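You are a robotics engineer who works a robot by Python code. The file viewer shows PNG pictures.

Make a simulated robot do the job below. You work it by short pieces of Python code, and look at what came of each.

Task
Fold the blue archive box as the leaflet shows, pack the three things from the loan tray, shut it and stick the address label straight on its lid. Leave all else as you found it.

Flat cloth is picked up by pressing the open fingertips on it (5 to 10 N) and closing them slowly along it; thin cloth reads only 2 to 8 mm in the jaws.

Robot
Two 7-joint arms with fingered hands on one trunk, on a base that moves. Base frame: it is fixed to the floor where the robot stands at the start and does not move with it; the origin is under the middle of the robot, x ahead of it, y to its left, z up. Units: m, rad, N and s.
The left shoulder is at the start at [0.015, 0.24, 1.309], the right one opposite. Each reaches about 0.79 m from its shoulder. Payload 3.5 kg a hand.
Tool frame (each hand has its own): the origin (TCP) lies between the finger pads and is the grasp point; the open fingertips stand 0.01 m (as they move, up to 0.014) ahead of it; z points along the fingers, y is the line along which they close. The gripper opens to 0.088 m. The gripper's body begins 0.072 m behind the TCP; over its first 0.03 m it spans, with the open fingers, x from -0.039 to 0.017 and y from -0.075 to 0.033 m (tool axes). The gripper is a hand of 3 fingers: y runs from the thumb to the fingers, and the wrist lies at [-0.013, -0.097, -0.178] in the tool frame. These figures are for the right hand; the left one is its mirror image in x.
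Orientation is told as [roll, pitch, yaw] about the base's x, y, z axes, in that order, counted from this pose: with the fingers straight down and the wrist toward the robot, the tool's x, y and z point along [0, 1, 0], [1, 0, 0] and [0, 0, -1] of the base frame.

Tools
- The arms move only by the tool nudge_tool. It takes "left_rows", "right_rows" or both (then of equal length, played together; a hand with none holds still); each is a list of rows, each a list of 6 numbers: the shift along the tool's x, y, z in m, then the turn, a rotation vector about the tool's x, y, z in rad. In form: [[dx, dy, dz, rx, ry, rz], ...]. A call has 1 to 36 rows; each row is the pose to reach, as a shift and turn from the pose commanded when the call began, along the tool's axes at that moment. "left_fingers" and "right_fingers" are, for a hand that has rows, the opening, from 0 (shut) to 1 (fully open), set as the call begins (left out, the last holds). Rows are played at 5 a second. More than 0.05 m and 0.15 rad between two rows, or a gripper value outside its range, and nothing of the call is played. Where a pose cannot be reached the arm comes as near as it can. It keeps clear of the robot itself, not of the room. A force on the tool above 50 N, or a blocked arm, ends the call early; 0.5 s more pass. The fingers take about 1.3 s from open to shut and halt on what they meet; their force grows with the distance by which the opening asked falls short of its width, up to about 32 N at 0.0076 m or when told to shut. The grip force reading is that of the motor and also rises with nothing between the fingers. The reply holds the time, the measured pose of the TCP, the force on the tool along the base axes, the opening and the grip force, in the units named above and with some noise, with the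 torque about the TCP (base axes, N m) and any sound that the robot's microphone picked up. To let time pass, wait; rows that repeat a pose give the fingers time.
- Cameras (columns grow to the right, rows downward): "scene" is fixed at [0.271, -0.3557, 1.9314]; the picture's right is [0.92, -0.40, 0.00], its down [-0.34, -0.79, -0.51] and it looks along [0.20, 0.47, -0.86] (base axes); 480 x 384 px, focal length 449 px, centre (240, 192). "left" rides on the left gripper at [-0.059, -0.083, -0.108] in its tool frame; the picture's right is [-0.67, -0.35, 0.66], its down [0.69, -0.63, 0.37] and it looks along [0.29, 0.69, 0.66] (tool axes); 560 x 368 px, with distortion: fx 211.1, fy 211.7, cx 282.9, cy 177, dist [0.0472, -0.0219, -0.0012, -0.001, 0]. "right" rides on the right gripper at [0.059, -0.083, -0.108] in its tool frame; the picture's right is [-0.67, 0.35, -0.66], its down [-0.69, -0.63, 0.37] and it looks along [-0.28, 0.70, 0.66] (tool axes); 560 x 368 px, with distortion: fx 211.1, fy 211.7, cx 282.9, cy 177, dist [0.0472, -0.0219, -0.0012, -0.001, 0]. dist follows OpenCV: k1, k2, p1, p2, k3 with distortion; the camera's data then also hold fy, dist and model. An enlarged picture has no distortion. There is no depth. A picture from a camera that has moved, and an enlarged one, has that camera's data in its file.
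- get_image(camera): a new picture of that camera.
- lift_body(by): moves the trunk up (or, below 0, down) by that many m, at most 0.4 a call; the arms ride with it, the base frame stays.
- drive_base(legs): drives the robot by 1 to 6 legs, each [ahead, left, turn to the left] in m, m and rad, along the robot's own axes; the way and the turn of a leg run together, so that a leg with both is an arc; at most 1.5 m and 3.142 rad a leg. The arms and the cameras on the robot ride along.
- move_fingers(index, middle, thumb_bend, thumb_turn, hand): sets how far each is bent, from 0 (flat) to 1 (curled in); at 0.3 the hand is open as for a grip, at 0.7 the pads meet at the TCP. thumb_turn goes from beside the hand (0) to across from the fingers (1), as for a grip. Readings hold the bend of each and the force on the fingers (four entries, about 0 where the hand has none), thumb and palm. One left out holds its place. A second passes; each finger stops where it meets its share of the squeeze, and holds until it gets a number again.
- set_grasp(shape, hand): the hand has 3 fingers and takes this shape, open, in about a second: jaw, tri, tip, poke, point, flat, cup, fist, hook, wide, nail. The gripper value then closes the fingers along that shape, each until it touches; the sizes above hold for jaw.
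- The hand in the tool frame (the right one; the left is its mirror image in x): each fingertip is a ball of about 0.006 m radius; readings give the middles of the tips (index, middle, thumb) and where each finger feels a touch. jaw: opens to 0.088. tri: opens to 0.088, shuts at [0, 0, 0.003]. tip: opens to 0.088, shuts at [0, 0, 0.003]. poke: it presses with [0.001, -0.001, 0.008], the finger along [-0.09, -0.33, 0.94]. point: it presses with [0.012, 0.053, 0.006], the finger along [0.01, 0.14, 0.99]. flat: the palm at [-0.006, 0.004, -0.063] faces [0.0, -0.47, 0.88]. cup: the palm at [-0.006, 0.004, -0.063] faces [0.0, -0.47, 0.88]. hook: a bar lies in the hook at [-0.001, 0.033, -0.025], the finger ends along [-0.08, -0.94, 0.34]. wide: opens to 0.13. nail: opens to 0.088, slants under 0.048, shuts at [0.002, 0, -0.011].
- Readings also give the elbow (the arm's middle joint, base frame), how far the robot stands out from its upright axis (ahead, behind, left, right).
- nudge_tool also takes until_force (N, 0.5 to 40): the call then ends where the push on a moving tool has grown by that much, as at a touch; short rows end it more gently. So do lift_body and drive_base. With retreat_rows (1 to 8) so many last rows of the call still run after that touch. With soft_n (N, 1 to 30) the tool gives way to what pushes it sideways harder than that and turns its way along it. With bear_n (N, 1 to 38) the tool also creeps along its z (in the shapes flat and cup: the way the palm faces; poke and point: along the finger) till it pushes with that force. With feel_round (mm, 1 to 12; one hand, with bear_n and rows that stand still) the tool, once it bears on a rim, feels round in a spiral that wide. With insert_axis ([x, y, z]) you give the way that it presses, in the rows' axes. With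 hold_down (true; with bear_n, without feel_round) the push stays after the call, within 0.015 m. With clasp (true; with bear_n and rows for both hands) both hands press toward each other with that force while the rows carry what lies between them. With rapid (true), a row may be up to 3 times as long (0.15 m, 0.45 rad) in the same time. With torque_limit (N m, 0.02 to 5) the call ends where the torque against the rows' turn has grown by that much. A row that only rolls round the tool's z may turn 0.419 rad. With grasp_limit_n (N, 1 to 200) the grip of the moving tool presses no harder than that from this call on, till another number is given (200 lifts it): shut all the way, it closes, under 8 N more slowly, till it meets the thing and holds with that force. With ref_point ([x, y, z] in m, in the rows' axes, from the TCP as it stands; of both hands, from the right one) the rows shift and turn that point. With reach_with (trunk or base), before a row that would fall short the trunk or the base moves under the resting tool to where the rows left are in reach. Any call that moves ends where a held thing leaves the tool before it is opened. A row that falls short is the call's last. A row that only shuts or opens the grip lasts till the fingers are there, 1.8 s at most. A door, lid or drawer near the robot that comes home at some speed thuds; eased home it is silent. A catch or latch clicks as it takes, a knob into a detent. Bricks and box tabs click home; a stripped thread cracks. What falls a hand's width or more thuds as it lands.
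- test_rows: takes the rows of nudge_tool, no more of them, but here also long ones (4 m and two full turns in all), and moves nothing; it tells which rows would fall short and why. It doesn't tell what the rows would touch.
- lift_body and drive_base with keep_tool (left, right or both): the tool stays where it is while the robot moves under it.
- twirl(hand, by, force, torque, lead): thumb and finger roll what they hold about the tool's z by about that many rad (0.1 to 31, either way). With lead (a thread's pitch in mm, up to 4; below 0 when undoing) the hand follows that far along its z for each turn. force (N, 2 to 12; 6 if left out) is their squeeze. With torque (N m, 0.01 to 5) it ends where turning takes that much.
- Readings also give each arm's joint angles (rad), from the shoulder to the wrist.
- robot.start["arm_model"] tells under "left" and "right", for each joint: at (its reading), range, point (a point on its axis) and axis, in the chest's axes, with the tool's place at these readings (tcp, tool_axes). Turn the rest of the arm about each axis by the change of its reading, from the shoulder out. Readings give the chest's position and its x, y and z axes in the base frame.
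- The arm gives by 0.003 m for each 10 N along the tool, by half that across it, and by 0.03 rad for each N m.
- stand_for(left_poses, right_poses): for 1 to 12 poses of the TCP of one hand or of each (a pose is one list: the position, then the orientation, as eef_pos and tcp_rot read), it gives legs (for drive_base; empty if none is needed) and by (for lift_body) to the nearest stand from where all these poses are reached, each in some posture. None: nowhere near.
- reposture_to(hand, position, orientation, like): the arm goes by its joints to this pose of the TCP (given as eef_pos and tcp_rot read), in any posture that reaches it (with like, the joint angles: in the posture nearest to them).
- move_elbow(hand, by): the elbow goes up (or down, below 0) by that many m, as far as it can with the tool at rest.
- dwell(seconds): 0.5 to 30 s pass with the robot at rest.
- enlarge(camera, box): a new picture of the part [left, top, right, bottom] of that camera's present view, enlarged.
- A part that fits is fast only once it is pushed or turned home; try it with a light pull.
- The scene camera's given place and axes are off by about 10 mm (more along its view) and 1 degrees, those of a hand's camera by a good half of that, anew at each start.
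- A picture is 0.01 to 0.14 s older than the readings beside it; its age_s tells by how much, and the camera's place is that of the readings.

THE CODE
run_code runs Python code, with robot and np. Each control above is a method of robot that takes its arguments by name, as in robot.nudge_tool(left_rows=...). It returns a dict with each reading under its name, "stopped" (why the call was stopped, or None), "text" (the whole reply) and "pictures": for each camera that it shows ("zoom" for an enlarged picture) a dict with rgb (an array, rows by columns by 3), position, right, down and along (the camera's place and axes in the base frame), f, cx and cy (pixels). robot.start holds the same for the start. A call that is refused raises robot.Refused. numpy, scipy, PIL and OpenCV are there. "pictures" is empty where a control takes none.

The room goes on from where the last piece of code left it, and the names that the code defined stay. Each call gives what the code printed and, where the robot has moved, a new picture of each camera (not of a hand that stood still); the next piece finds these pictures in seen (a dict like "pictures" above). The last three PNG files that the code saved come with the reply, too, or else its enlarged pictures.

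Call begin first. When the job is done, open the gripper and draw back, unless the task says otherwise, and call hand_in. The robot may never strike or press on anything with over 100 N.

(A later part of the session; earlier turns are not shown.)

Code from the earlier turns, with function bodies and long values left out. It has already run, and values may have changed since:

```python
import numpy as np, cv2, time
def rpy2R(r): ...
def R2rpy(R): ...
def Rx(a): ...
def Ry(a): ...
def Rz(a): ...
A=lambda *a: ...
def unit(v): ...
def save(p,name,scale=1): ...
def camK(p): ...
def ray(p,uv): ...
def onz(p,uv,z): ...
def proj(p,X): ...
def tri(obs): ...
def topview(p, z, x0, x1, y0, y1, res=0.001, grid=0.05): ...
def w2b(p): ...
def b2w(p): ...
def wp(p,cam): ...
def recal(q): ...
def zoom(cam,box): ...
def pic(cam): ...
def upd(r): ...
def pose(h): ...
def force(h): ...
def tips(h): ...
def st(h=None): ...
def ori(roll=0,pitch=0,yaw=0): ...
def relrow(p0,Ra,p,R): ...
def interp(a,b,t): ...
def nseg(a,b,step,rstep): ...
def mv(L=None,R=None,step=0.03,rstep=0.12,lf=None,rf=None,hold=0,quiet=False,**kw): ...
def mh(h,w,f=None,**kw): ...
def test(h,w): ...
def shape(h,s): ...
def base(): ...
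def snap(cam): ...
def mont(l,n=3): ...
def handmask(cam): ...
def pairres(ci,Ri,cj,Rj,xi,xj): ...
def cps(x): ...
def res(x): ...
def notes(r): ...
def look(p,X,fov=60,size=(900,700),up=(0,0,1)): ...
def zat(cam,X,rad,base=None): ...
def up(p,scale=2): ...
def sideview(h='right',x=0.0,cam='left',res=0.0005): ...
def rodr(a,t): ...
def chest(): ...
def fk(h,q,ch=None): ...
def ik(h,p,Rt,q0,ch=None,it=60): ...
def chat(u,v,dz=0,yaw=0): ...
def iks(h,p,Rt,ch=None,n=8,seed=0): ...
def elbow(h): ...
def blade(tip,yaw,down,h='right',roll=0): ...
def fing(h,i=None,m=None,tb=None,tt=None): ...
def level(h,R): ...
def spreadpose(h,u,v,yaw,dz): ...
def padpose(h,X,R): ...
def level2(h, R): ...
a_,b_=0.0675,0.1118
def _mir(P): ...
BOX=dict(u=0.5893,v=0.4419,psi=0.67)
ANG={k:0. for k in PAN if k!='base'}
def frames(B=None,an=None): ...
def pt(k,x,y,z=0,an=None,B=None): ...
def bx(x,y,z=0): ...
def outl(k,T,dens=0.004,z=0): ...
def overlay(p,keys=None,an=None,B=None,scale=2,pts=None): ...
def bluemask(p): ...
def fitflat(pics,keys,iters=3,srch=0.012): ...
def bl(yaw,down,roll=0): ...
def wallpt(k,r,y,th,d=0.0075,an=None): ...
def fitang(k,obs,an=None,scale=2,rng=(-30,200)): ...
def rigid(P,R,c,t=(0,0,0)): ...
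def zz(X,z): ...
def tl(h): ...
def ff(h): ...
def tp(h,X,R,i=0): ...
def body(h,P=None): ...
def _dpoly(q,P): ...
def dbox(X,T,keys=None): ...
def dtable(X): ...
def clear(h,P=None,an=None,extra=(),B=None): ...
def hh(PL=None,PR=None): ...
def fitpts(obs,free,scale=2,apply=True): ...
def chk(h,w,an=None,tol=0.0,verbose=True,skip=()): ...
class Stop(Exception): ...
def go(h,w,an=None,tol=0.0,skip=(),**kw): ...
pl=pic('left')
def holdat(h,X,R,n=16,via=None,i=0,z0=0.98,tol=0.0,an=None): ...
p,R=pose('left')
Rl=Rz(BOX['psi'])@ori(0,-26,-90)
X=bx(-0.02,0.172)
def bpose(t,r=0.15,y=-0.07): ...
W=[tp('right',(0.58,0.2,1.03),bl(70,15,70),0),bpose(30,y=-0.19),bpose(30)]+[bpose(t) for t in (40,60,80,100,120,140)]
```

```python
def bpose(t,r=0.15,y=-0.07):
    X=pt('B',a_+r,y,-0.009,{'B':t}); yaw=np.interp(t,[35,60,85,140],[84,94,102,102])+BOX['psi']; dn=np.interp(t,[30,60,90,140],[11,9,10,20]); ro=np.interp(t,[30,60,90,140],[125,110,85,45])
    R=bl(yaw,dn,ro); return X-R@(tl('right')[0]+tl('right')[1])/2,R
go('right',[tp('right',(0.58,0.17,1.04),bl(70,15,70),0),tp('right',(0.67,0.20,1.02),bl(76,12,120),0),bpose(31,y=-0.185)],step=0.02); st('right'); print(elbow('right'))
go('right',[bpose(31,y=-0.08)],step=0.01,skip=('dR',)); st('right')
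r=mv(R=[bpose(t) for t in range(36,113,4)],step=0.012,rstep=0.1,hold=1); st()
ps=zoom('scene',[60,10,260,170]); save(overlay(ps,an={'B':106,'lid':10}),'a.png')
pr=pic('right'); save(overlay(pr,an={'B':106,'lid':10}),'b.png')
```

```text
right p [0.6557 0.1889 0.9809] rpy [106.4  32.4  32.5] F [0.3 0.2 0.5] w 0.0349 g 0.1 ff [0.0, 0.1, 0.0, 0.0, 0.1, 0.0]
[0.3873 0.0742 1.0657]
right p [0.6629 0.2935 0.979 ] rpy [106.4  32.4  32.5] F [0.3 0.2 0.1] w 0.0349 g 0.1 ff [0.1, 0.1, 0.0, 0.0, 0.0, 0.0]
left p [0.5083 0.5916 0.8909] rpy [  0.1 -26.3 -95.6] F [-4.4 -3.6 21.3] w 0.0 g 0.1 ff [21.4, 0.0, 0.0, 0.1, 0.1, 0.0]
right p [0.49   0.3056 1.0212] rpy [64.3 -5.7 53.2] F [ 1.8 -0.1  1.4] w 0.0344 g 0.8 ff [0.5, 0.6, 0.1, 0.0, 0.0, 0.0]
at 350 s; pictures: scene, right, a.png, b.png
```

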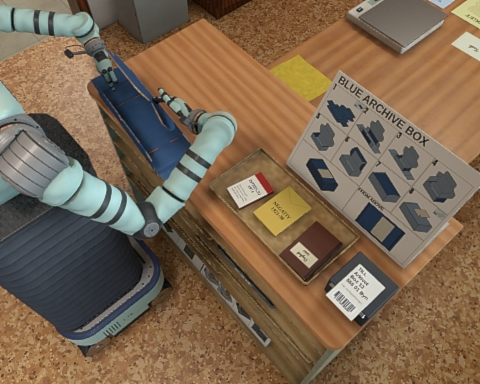

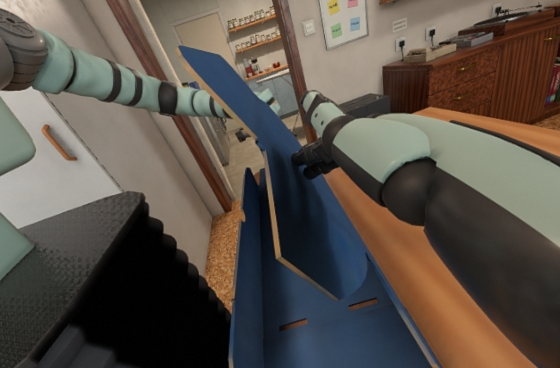

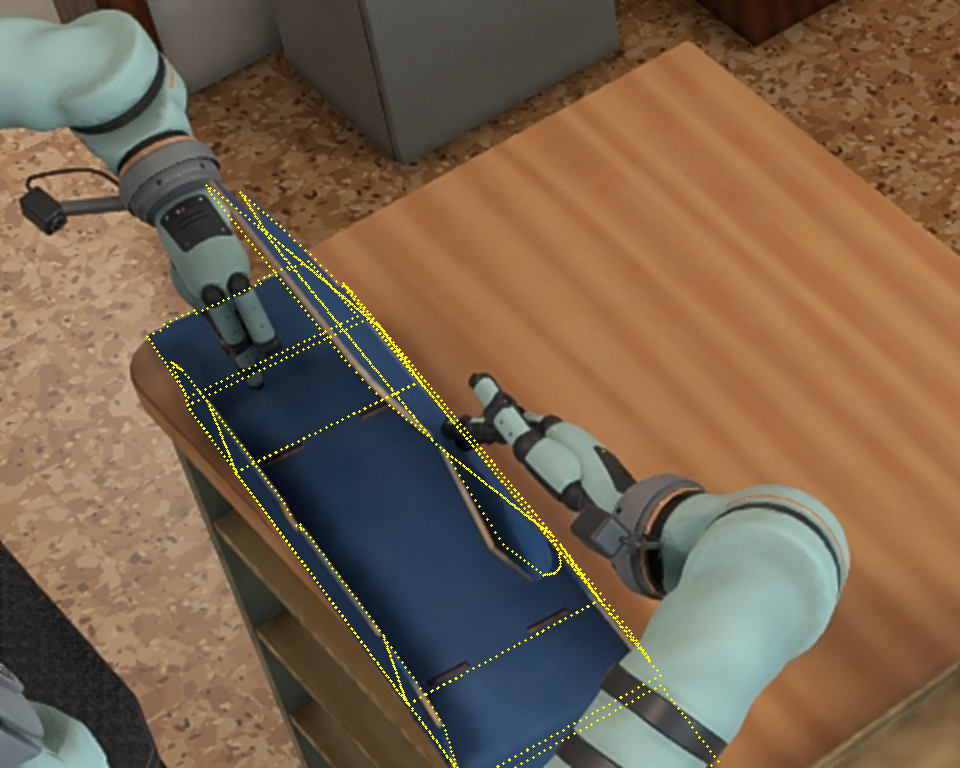

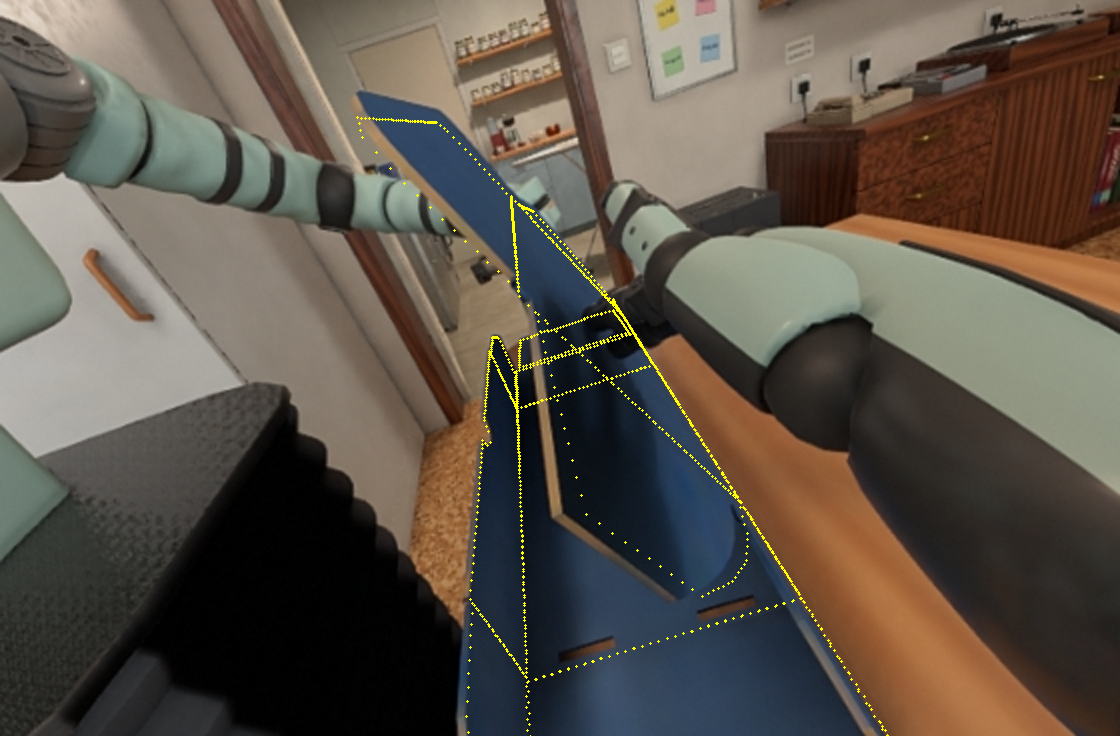

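```python
r=mv(R=[bpose(t) for t in range(116,141,4)],step=0.012,rstep=0.1,hold=3); st()
pra=pic('right'); save(overlay(pra,an={'B':134,'lid':10}),'a.png')
r=mv(R=[bpose(t) for t in range(132,71,-6)],step=0.016,rstep=0.1,hold=2); st('right')
ps=zoom('scene',[60,10,260,170]); save(overlay(ps,an={'B':90,'lid':0}),'b.png')
pr=pic('right'); save(overlay(pr,an={'B':90,'lid':0}),'c.png')
```

```text
left p [0.5076 0.5904 0.8902] rpy [  0.1 -26.3 -95.6] F [-3.1 -2.9 21.9] w 0.0 g 0.1 ff [21.4, 0.0, 0.1, 0.0, 0.0, 0.0]
right p [0.4359 0.3058 0.9778] rpy [ 43.2 -15.   64. ] F [0.4 0.3 1. ] w 0.0343 g 0.6 ff [0.0, 1.6, 0.0, 0.0, 0.1, 0.1]
right p [0.5905 0.3032 1.0346] rpy [89.9 14.  44.3] F [ 0.  -0.3 -0.2] w 0.0351 g 0.0 ff [0.0, 0.0, 0.0, 0.0, 0.0, 0.0]
at 355 s; pictures: scene, right, a.png, b.png, c.png
```

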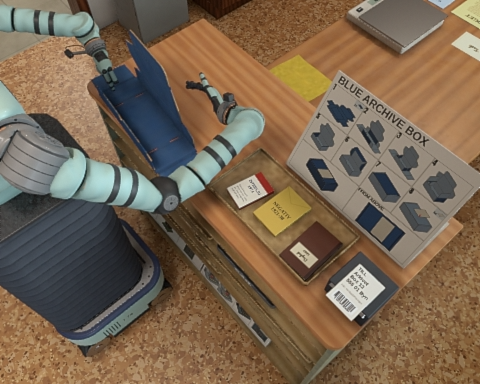

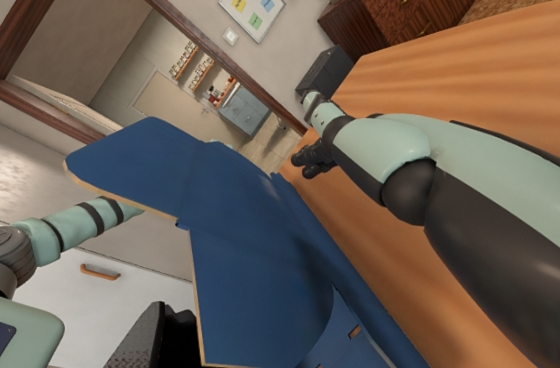

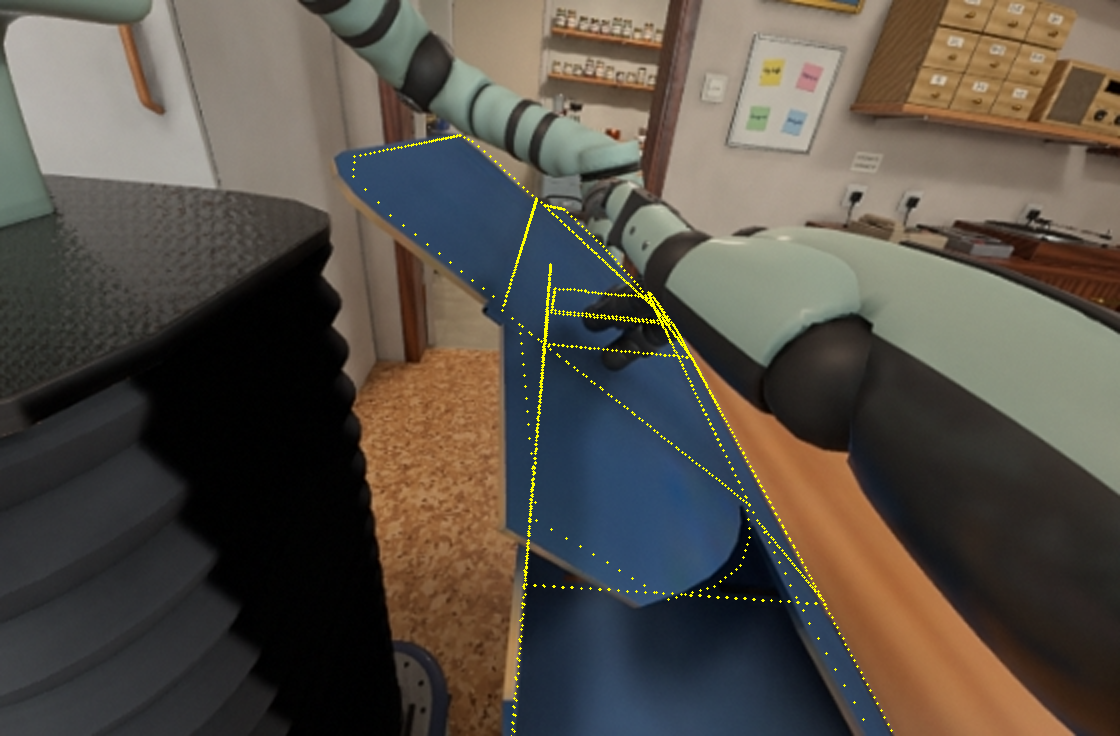

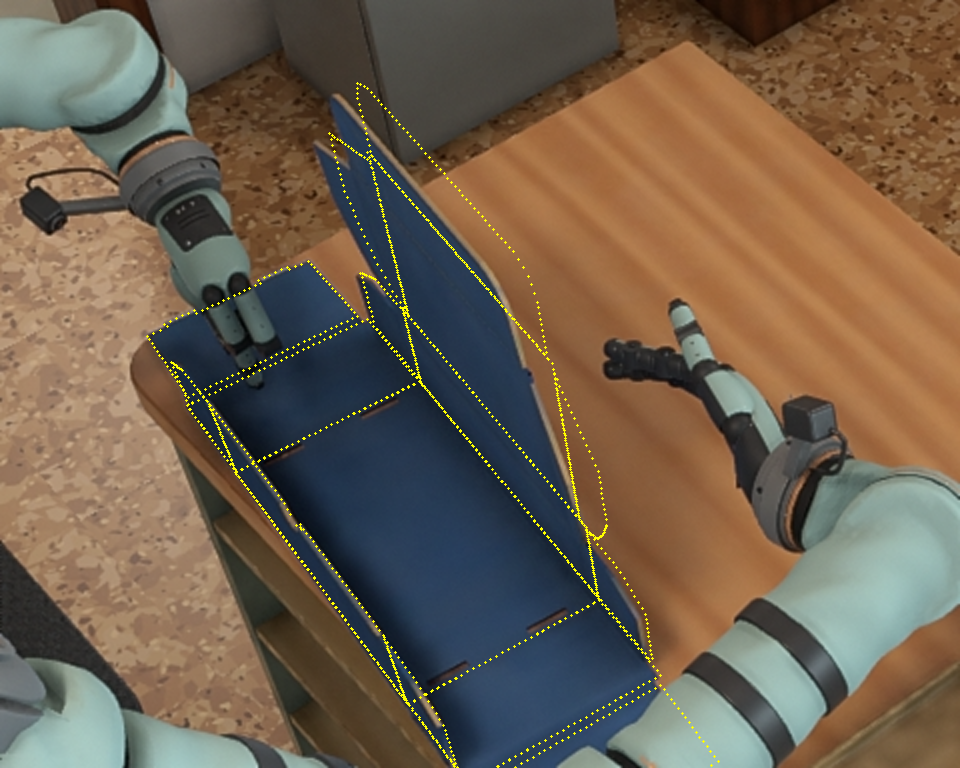

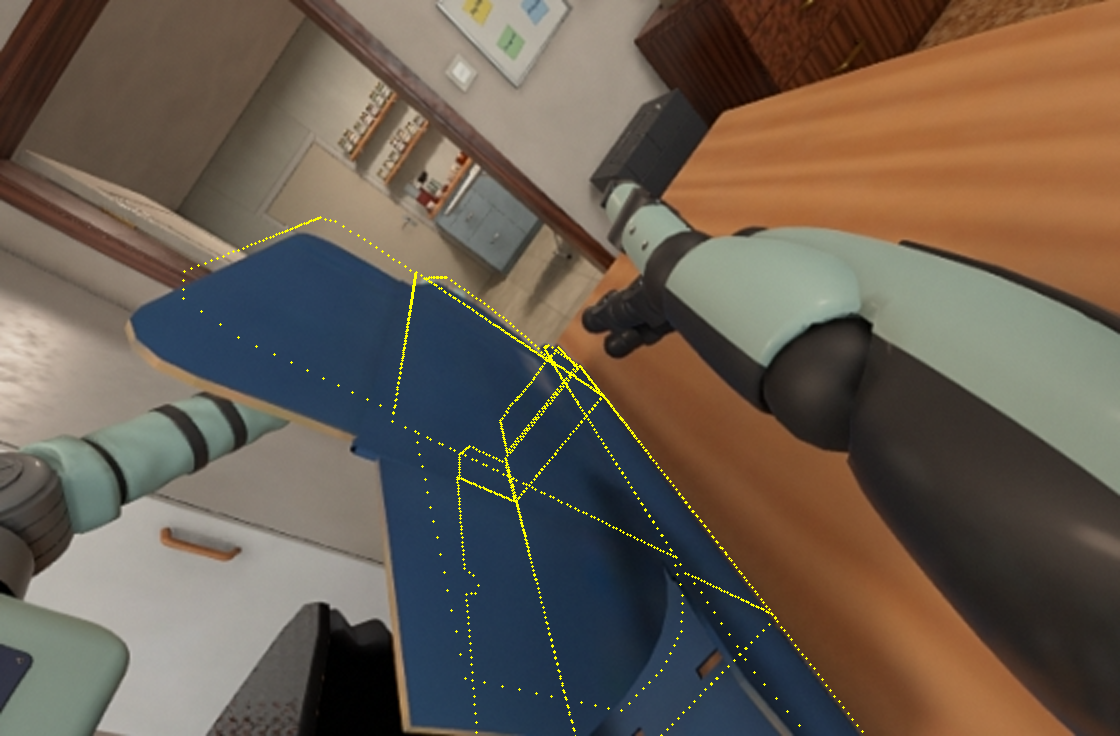

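```python
ANG.update(B=93,lid=3,dR=17)
go('right',[bpose(72,y=-0.2),tp('right',(0.52,0.12,1.04),bl(60,25,60),0)],step=0.025)
p,R=pose('left'); go('left',[(p+A(0,0,0.02),None),(p+A(0,0.06,0.12),None)],step=0.025)
print(fing('right',0.05,0.05))
ps=zoom('scene',[70,20,250,190]); save(overlay(ps),'a.png')
pr=pic('right'); save(overlay(pr),'b.png'); pl=pic('left'); save(overlay(pl),'c.png')
```

```text
right REACH: right hand would fall short: row 1 (row 1: joint 5 at its end (1 is at the shoulder); short by 0.006 m and 0.0 rad; another posture of the arm reaches the last pose; with reach_with the robot looks for a place from which the rows are in reach)
right fingertips at the last pose, as now bent (base frame): [[0.454, 0.279, 1.039], [0.46, 0.275, 1.027], [0.458, 0.264, 1.086]]
right clearance (0.081, 'thb', 'dR', 0) NOT OK
Traceback (most recent call last):
  File "code47", line 3, in <module>
    go('right',[bpose(72,y=-0.2),tp('right',(0.52,0.12,1.04),bl(60,25,60),0)],step=0.025)
    ~~^^^^^^^^^^^^^^^^^^^^^^^^^^^^^^^^^^^^^^^^^^^^^^^^^^^^^^^^^^^^^^^^^^^^^^^^^^^^^^^^^^^
Stop: check failed
at 355 s; pictures: scene
```

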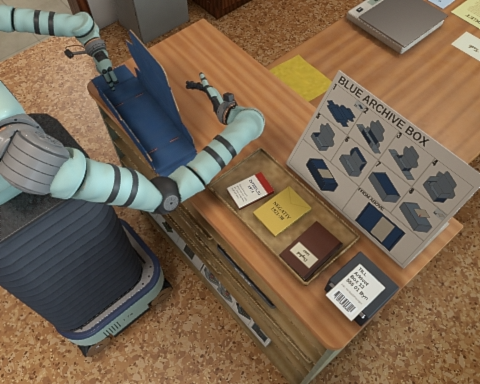

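```python
go('right',[tp('right',(0.60,0.22,1.04),bl(78,15,75),0),tp('right',(0.52,0.12,1.04),bl(60,25,60),0)],step=0.025)
p,R=pose('left'); go('left',[(p+A(0,0,0.02),None),(p+A(0,0.06,0.12),None)],step=0.025)
print(fing('right',0.05,0.05))
ps=zoom('scene',[70,20,250,190]); save(overlay(ps),'a.png')
pr=pic('right'); save(overlay(pr),'b.png'); pl=pic('left'); save(overlay(pl),'c.png')
```

```text
left off target by 0.0089 m 0.3 deg
[[ 0.0087  0.0738 -0.0129]
 [-0.0093  0.0833 -0.0108]
 [ 0.034   0.0475 -0.0391]]
at 362 s; pictures: scene, right, left, a.png, b.png, c.png
```

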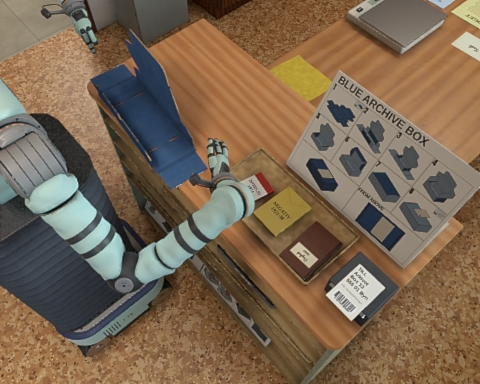

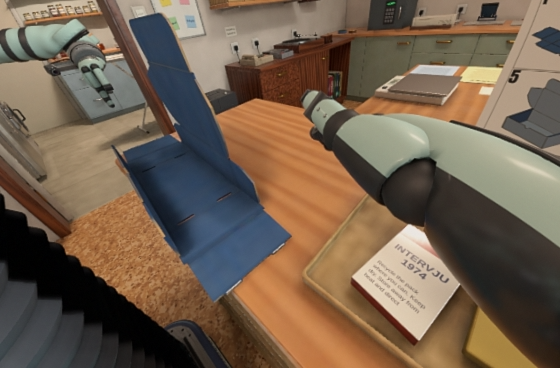

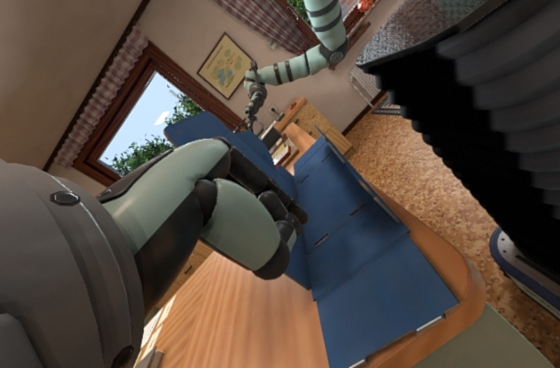

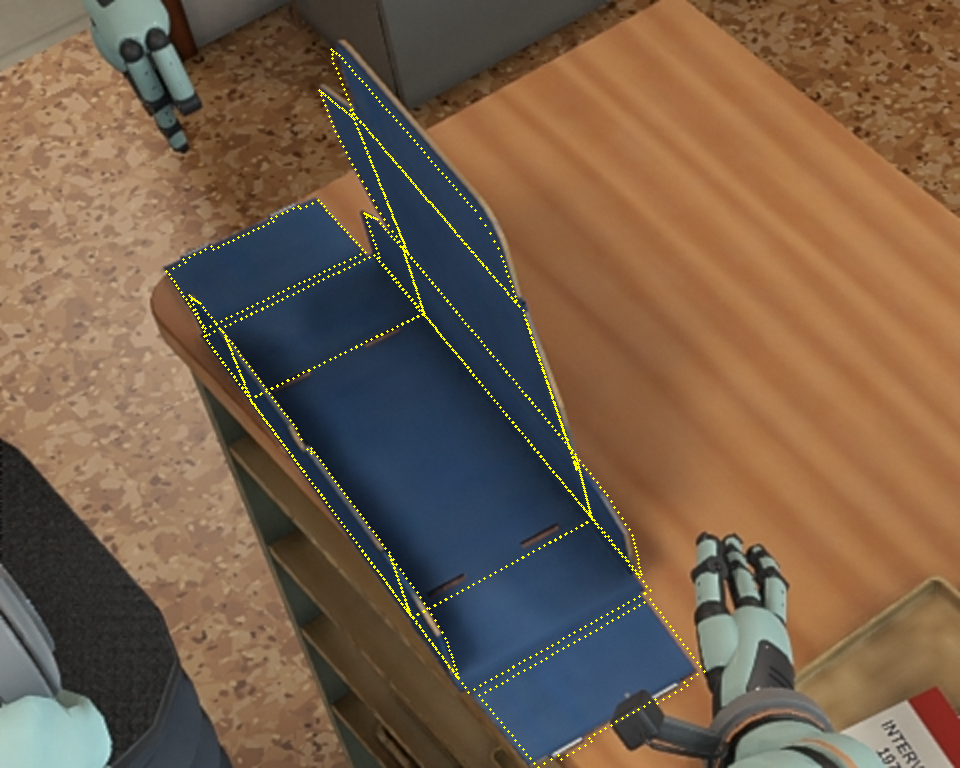

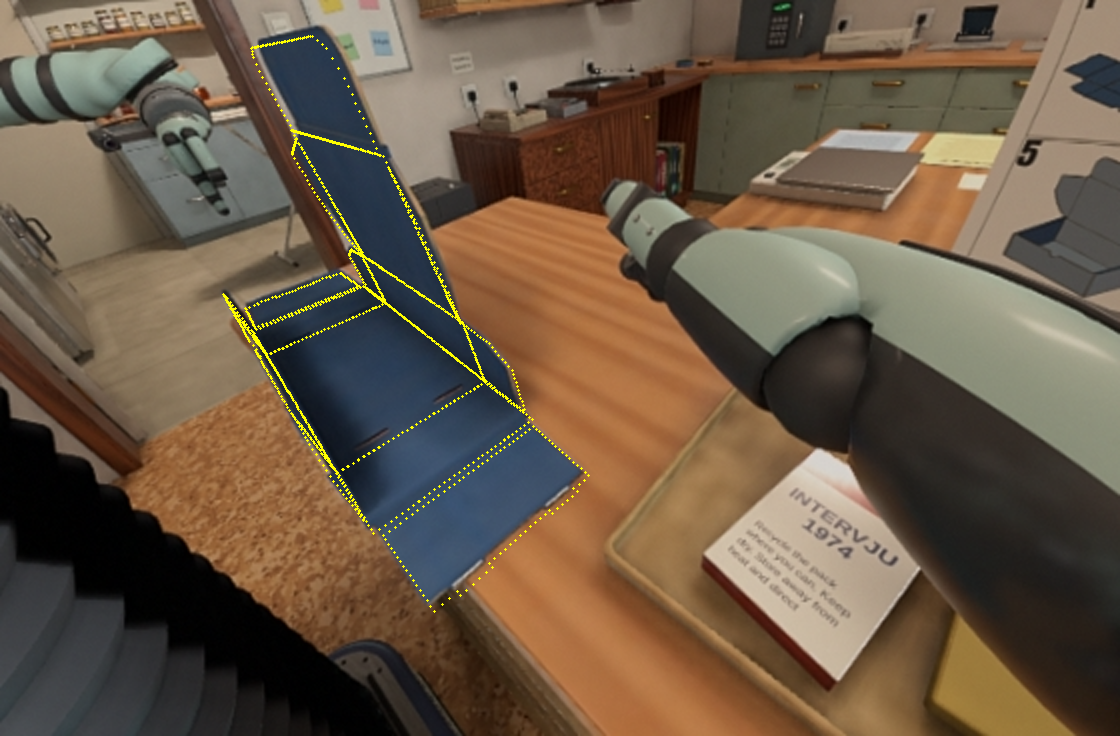

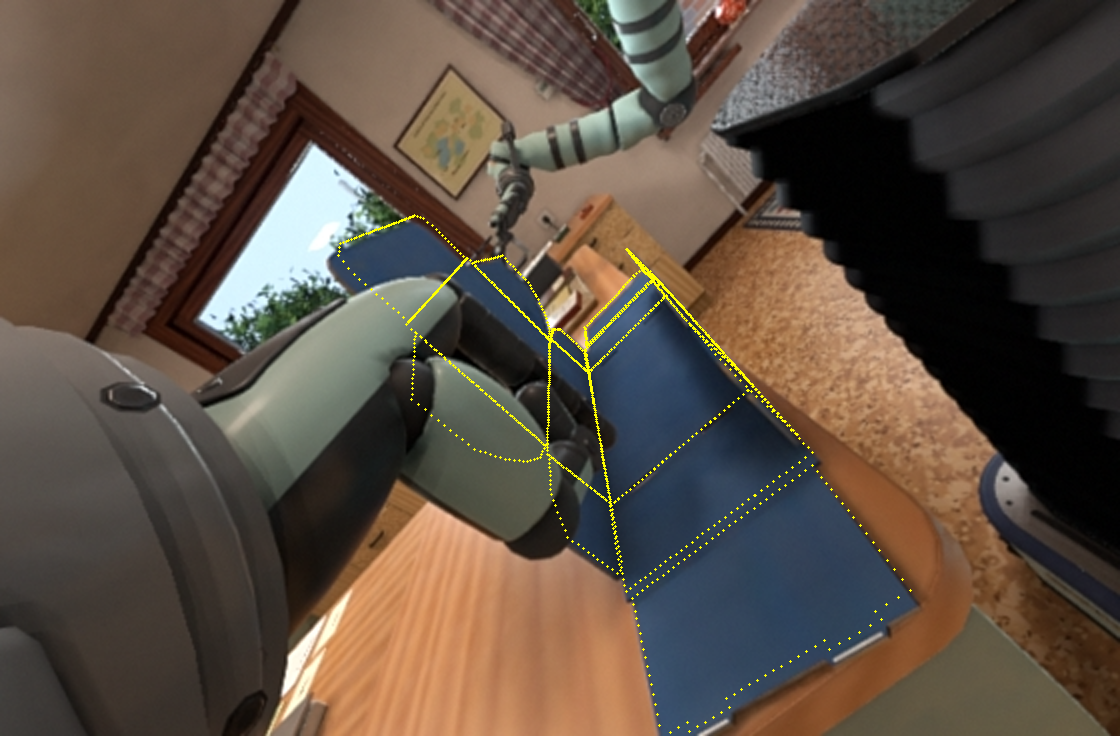

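```python
fitflat([ps,pr,pl],['oL','iL','oR','iR'],srch=0.008)
def fsph(h,P,which=(0,1,2)):
    p,R=P; s=1 if h=='right' else -1; o=[]
    roots=[A(s*0.006,0.027,-0.066),A(-s*0.012,0.027,-0.066),A(s*0.012,-0.015,-0.085)]
    for i in which:
        for f in (1,0.7,0.4): o.append(('f%d_%.1f'%(i,f),(p+R@(roots[i]+(tl(h)[i]-roots[i])*f),0.007 if (i<2 or f>0.5) else 0.012)))
    return o
def earpose(h,k,phi,yaw,dn=22,ro=80,r=0.046,hgt=0.031,an=None):
    s=1 if k[2]=='L' else -1; x=(-a_-hgt) if k[1]=='F' else (a_+hgt)
    X=pt(k,x,s*(0.110+r),-0.008,{**(an or {}),k:phi}); R=bl(-s*yaw+BOX['psi'],dn,-s*ro)
    return X-R@(tl(h)[0]+tl(h)[1])/2,R
Rl=Rz(BOX['psi'])@ori(0,-8,-90); X=bx(-0.016,-0.012)
PL=tp('left',zz(X,0.888),Rl); print(clear('left',PL))
for k,yw in (('eFR',lambda f:np.interp(f,[0,140],[55,85])),('eBR',lambda f:np.interp(f,[0,140],[104,98]))):
    W=[earpose('right',k,f,yw(f)) for f in (-25,0,30,60,90,120,140)]
    print(k,test('right',W)[:150])
    for f,P in zip((-25,0,30,60,90,120,140),W): print('  ',f,clear('right',P,{k:max(f,0)},extra=[e for e in fsph('right',P) if e[0] not in('f0_1.0','f1_1.0')]),hh(PL,P))
```

```text
fit {'u': 0.5064, 'v': 0.4245, 'psi': -6.1918} 129 grow 0.0001 med 0.0007
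[(0.002, 'wrist', 'dL'), (0.011, 'wrist0', 'lid'), (0.015, 'cam', 'F')]
eFR every row is in reach
right fingertips at the last pose, as now bent (base frame): [[0.327, 0.477, 0.923], [0.335, 0.479, 0.905], [0.324, 0.451, 0.96]
   -25 [(0.028, 'f1_0.7', 'eFR'), (0.033, 'f0_0.7', 'eFR'), (0.043, 'f1_0.4', 'eFR')] (0.19, 'knI', 'knI')
   0 [(0.01, 'f1_0.7', 'eFR'), (0.014, 'f0_0.7', 'eFR'), (0.029, 'f0_0.4', 'eFR')] (0.187, 'knI', 'knI')
   30 [(0.016, 'f1_0.7', 'eFR'), (0.019, 'f0_0.7', 'eFR'), (0.03, 'f1_0.4', 'iR')] (0.176, 'knI', 'knI')
   60 [(0.02, 'f0_0.7', 'eFR'), (0.021, 'f1_0.7', 'eFR'), (0.029, 'f2_1.0', 'eFR')] (0.158, 'knI', 'knI')
   90 [(0.018, 'f0_0.7', 'eFR'), (0.021, 'f1_0.7', 'eFR'), (0.025, 'f2_1.0', 'eFR')] (0.136, 'knI', 'knI')
   120 [(0.013, 'f0_0.7', 'eFR'), (0.018, 'f1_0.7', 'eFR'), (0.018, 'f2_1.0', 'eFR')] (0.114, 'knI', 'knI')
   140 [(0.009, 'f0_0.7', 'eFR'), (0.012, 'f2_1.0', 'eFR'), (0.015, 'f1_0.7', 'eFR')] (0.101, 'knI', 'knI')
eBR every row is in reach
right fingertips at the last pose, as now bent (base frame): [[0.389, 0.489, 0.921], [0.396, 0.493, 0.902], [0.391, 0.463, 0.957
   -25 [(0.008, 'flange', 'tray'), (0.014, 'wrist0', 'tray'), (0.021, 'f0_0.7', 'eBR')] (0.196, 'knM', 'knI')
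   0 [(0.003, 'f0_0.7', 'eBR'), (0.008, 'f1_0.7', 'eBR'), (0.008, 'flange', 'tray')] (0.194, 'knM', 'knI')
   30 [(0.006, 'flange', 'tray'), (0.012, 'f0_0.7', 'eBR'), (0.012, 'wrist0', 'tray')] (0.183, 'knM', 'knI')
   60 [(0.006, 'flange', 'tray'), (0.011, 'wrist0', 'tray'), (0.018, 'f0_0.7', 'eBR')] (0.164, 'knM', 'knI')
   90 [(0.014, 'wrist0', 'tray'), (0.017, 'flange', 'tray'), (0.019, 'f1_0.7', 'oR')] (0.141, 'knM', 'knI')
   120 [(0.014, 'f1_0.7', 'eBR'), (0.015, 'wrist0', 'tray'), (0.017, 'f0_0.7', 'eBR')] (0.118, 'knM', 'knI')
   140 [(0.008, 'f1_0.7', 'eBR'), (0.013, 'f0_0.7', 'eBR'), (0.017, 'wrist0', 'tray')] (0.106, 'knM', 'knI')
at 362 s; pictures: scene
```

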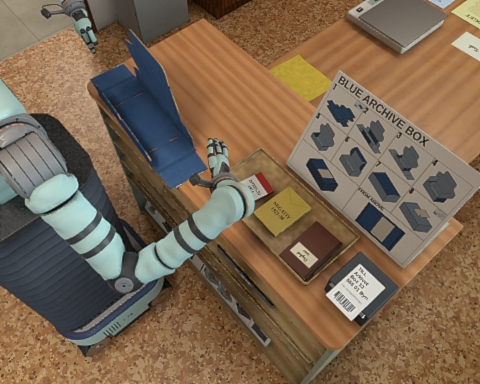

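```python
Rl=Rz(BOX['psi'])@ori(0,-5,-80); X=bx(-0.014,-0.012)
print(clear('left',tp('left',zz(X,0.888),Rl)))
holdat('left',X,Rl,n=18,z0=1.0,via=tp('left',zz(bx(-0.03,0.12),1.02),Rl))
ywF=lambda f:np.interp(f,[0,140],[55,85]); ywB=lambda f:np.interp(f,[0,140],[104,98])
P=earpose('right','eFR',-25,55)
go('right',[(P[0]+A(0,-0.03,0.09),P[1]),P],step=0.025); print(tips('right'))
r=mv(R=[earpose('right','eFR',f,ywF(f)) for f in range(-15,71,7)],step=0.008,hold=1); st()
ps=zoom('scene',[90,70,230,200]); save(overlay(ps,an={'eFR':65}),'a.png')
pr=pic('right'); save(overlay(pr,an={'eFR':65}),'b.png')
```

```text
[(0.019, 'wrist', 'lid'), (0.023, 'cam', 'F'), (0.025, 'wrist0', 'lid')]
left p [0.4943 0.4141 0.8919] rpy [  0.2  -5.6 -86.6] F [-2.  -2.7 19.4] w 0.0 g 0.1 ff [19.0, 0.1, 0.0, 0.0, 0.0, 0.0]
  tip [0.492  0.4129 0.8891]
right REACH: right hand would fall short: row 1 (row 1: joint 4 at its end (1 is at the shoulder); short by 0.05 m and 0.087 rad; another posture of the arm reaches the last pose; with reach_with the robot looks for a place from which the rows are in reach)
right fingertips at the last pose, as now bent (base frame): [[0.283, 0.4, 0.922], [0.289, 0.398, 0.904], [0.265, 0.379, 0.959]]
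right clearance (0.065, 'knI', 'eFR', 1) NOT OK
Traceback (most recent call last):
  File "code50", line 7, in <module>
    go('right',[(P[0]+A(0,-0.03,0.09),P[1]),P],step=0.025); print(tips('right'))
    ~~^^^^^^^^^^^^^^^^^^^^^^^^^^^^^^^^^^^^^^^^^^^^^^^^^^^^
Stop: check failed
at 370 s; pictures: scene, left
```

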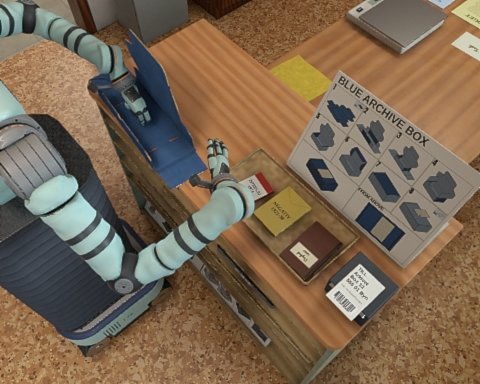

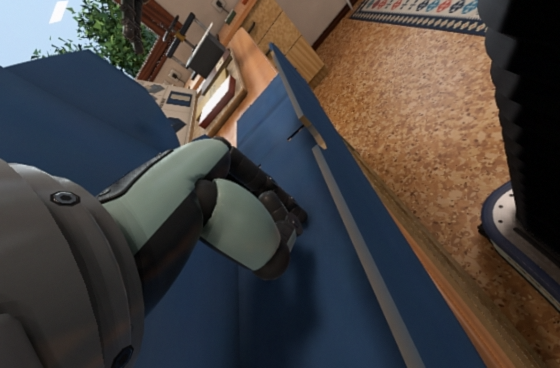

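```python
ywF=lambda f:np.interp(f,[0,140],[62,85])
P=earpose('right','eFR',-25,62)
go('right',[tp('right',(0.46,0.16,0.96),bl(62,22,80),0),tp('right',(0.40,0.21,0.925),bl(58,22,80),0),P],step=0.025); print(tips('right'))
r=mv(R=[earpose('right','eFR',f,ywF(f)) for f in range(-15,71,7)],step=0.008,hold=1); st()
ps=zoom('scene',[90,70,230,200]); save(overlay(ps,an={'eFR':65}),'a.png')
pr=pic('right'); save(overlay(pr,an={'eFR':65}),'b.png')
```

```text
[[0.3932 0.2899 0.9216]
 [0.3983 0.2864 0.9026]
 [0.3716 0.2726 0.9578]]
left p [0.4932 0.4166 0.8908] rpy [  0.2  -5.6 -86.6] F [-1.1  2.5 17.8] w 0.0 g 0.0 ff [17.9, 0.0, 0.0, 0.1, 0.0, 0.0]
right p [0.3867 0.2782 0.9188] rpy [67.3  8.2 20. ] F [-1.  -1.9 -0.4] w 0.03 g 0.6 ff [0.0, 1.2, 0.0, 0.1, 0.0, 0.0]
at 378 s; pictures: scene, right, a.png, b.png
```

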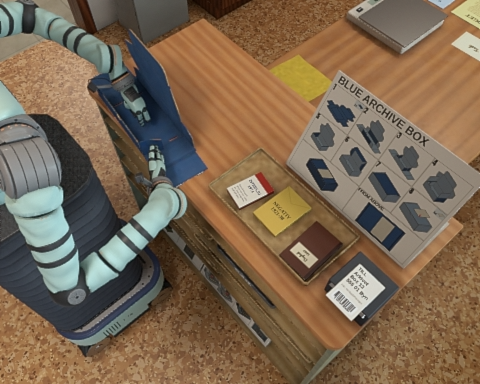

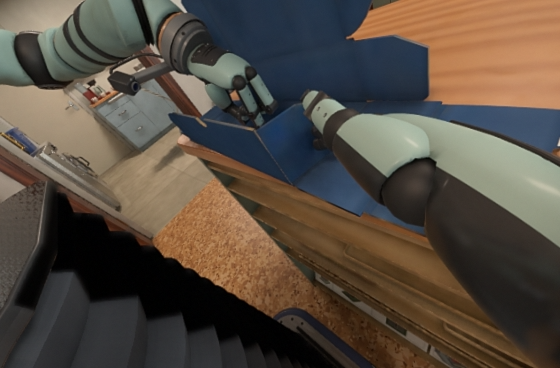

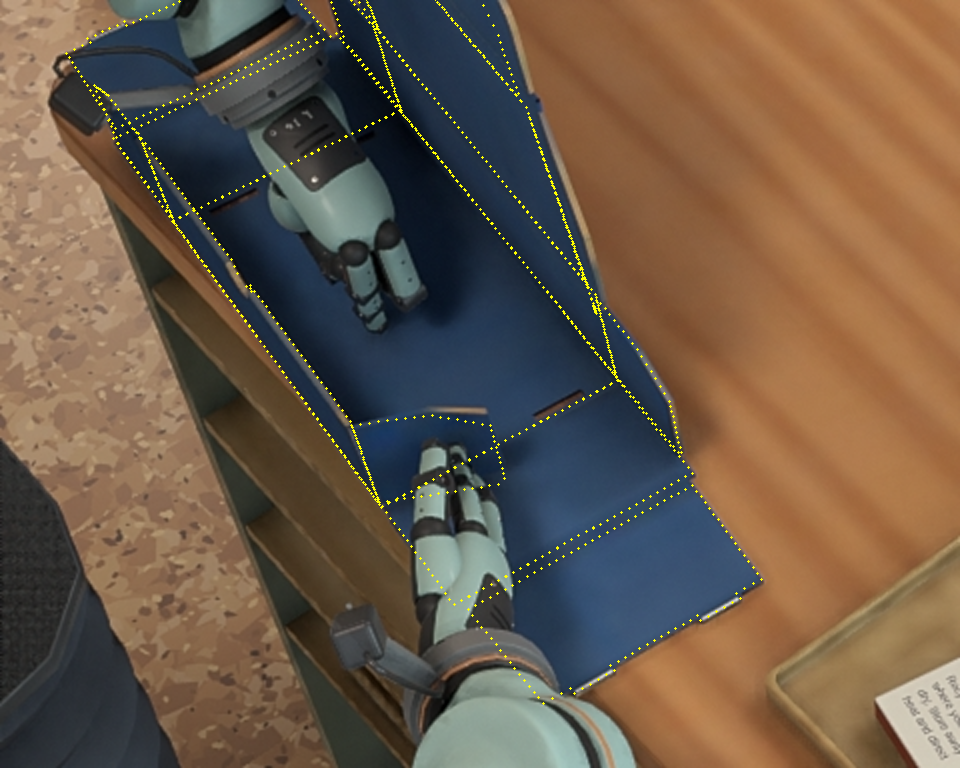

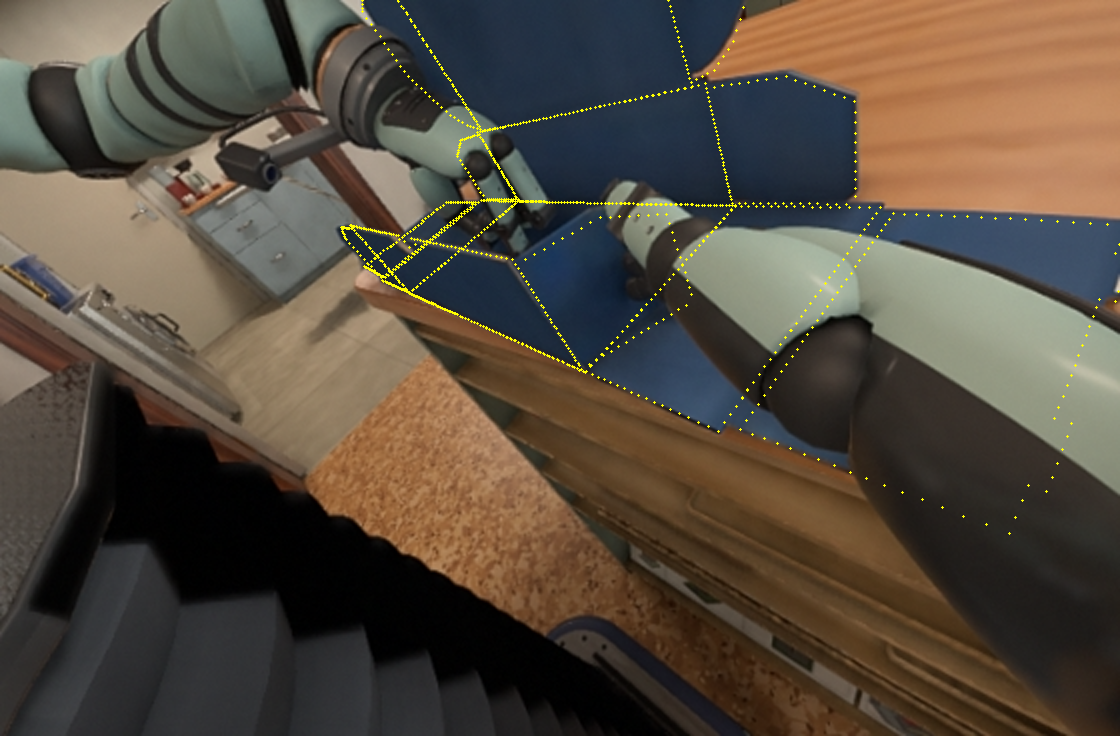

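```python
r=mv(R=[earpose('right','eFR',f,ywF(f)) for f in range(76,140,7)],step=0.008,hold=3); st()
ps=zoom('scene',[90,70,230,200]); save(overlay(ps,an={'eFR':138}),'a.png')
r=mv(R=[earpose('right','eFR',f,ywF(f)) for f in range(130,59,-10)],step=0.012)
P=pose('right'); go('right',[(P[0]+A(0.0,-0.05,0.01),None)],step=0.02)
ps=zoom('scene',[90,70,230,200]); save(overlay(ps,an={'eFR':90}),'b.png')
pr=pic('right'); save(overlay(pr,an={'eFR':90}),'c.png')
```

```text
left p [0.4932 0.4168 0.8909] rpy [  0.2  -5.6 -86.6] F [-2.7  2.  18.1] w 0.0 g 0.0 ff [18.2, 0.0, 0.0, 0.0, 0.0, 0.1]
right p [0.3966 0.3138 0.9163] rpy [67.2  7.8 32. ] F [ 0.8 -0.9  0.1] w 0.0314 g 0.6 ff [0.9, 0.0, 0.0, 0.1, 0.0, 0.0]
at 384 s; pictures: scene, right, a.png, b.png, c.png
```

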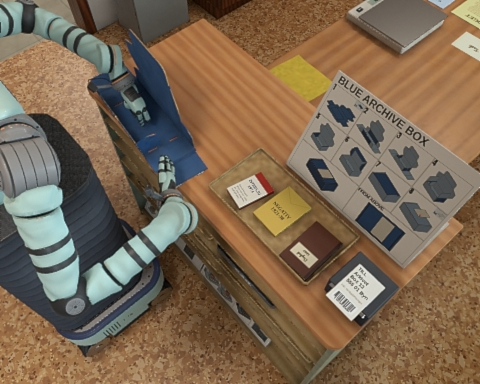

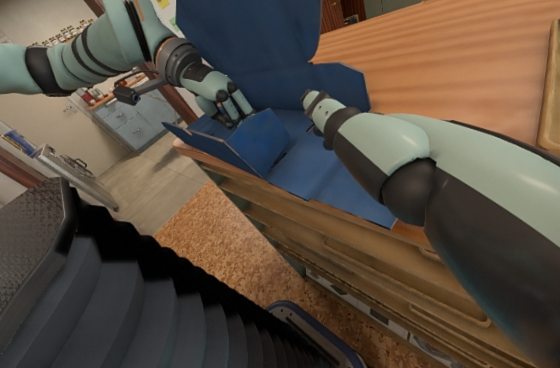

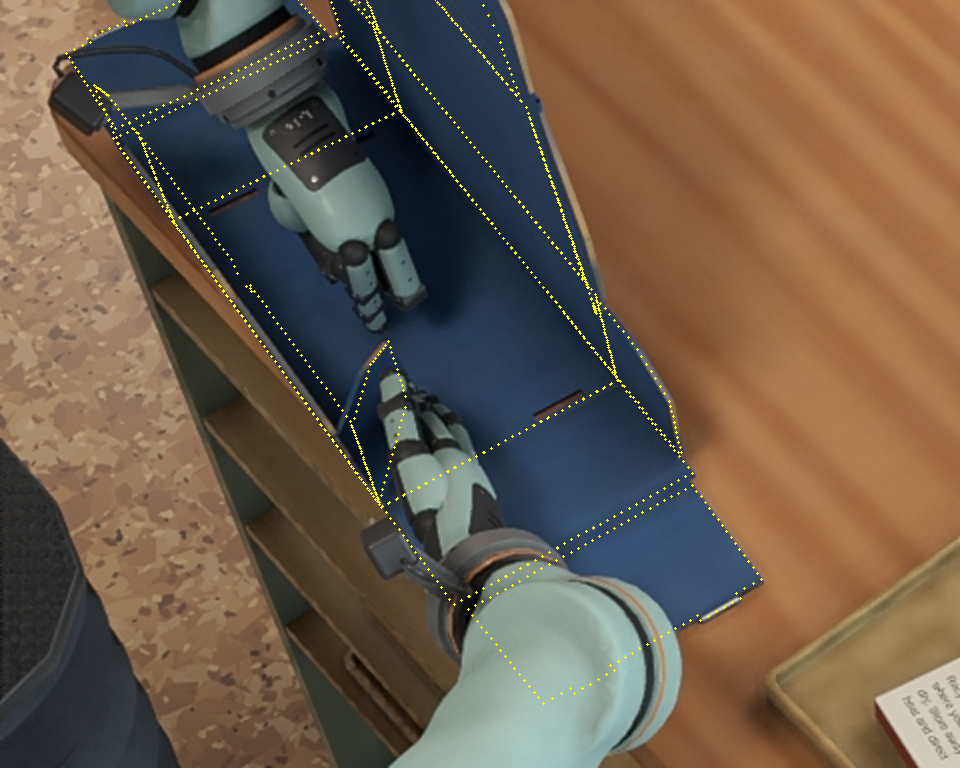

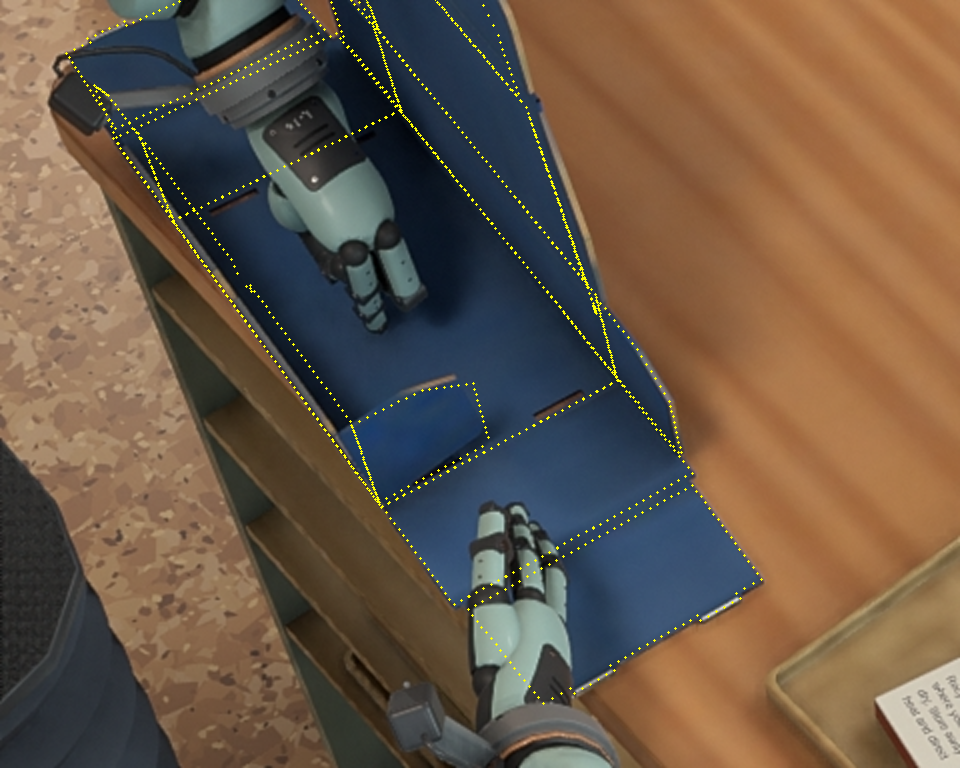

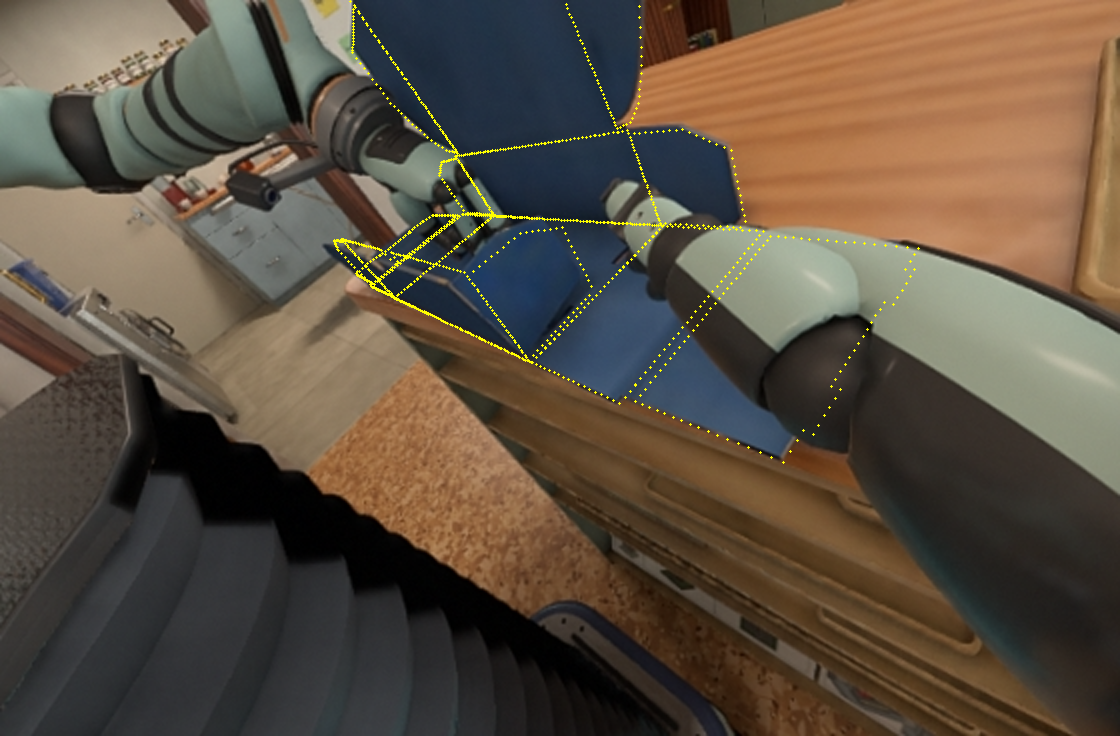

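```python
ANG.update(eFR=89,F=83)
E=lambda f:earpose('right','eBR',f,ywB(f),dn=25)
P=E(-25); d=bx(0,-1)-bx(0,0)
Pm=(P[0]+0.04*d+A(0,0,0.012),P[1])
Q=tp('right',bx(0.0,-0.205,0.055),bl(85,25,80),0)
go('right',[Q,Pm,P],step=0.02); print(tips('right')); st('right')
r=mv(R=[E(f) for f in range(-15,141,7)],step=0.008,hold=3); st()
pr=pic('right'); save(overlay(pr,an={'eBR':138}),'a.png')
r=mv(R=[E(f) for f in range(130,59,-10)],step=0.012)
P=pose('right'); go('right',[(P[0]+A(-0.01,-0.05,0.015),None),tp('right',(0.47,0.15,1.0),bl(70,25,60),0)],step=0.02)
ps=zoom('scene',[90,70,230,200]); save(overlay(ps,an={'eBR':90}),'b.png')
pr=pic('right'); save(overlay(pr,an={'eBR':90}),'c.png')
```

```text
[[0.5806 0.267  0.9228]
 [0.5847 0.2684 0.903 ]
 [0.5734 0.2424 0.9597]]
right p [0.5223 0.2136 0.921 ] rpy [65.   9.7 50.5] F [ 0.4 -0.3 -1.2] w 0.0303 g 0.0 ff [0.1, 0.1, 0.1, 0.0, 0.0, 0.0]
left p [0.4934 0.4163 0.891 ] rpy [  0.2  -5.6 -86.6] F [-2.3  2.7 18.1] w 0.0 g 0.0 ff [17.9, 0.0, 0.0, 0.1, 0.0, 0.1]
right p [0.4625 0.2942 0.9197] rpy [64.8 10.2 45. ] F [-1.6 -0.6 -0.3] w 0.0313 g 0.7 ff [0.0, 1.4, 0.0, 0.0, 0.0, 0.0]
at 397 s; pictures: scene, right, a.png, b.png, c.png
```

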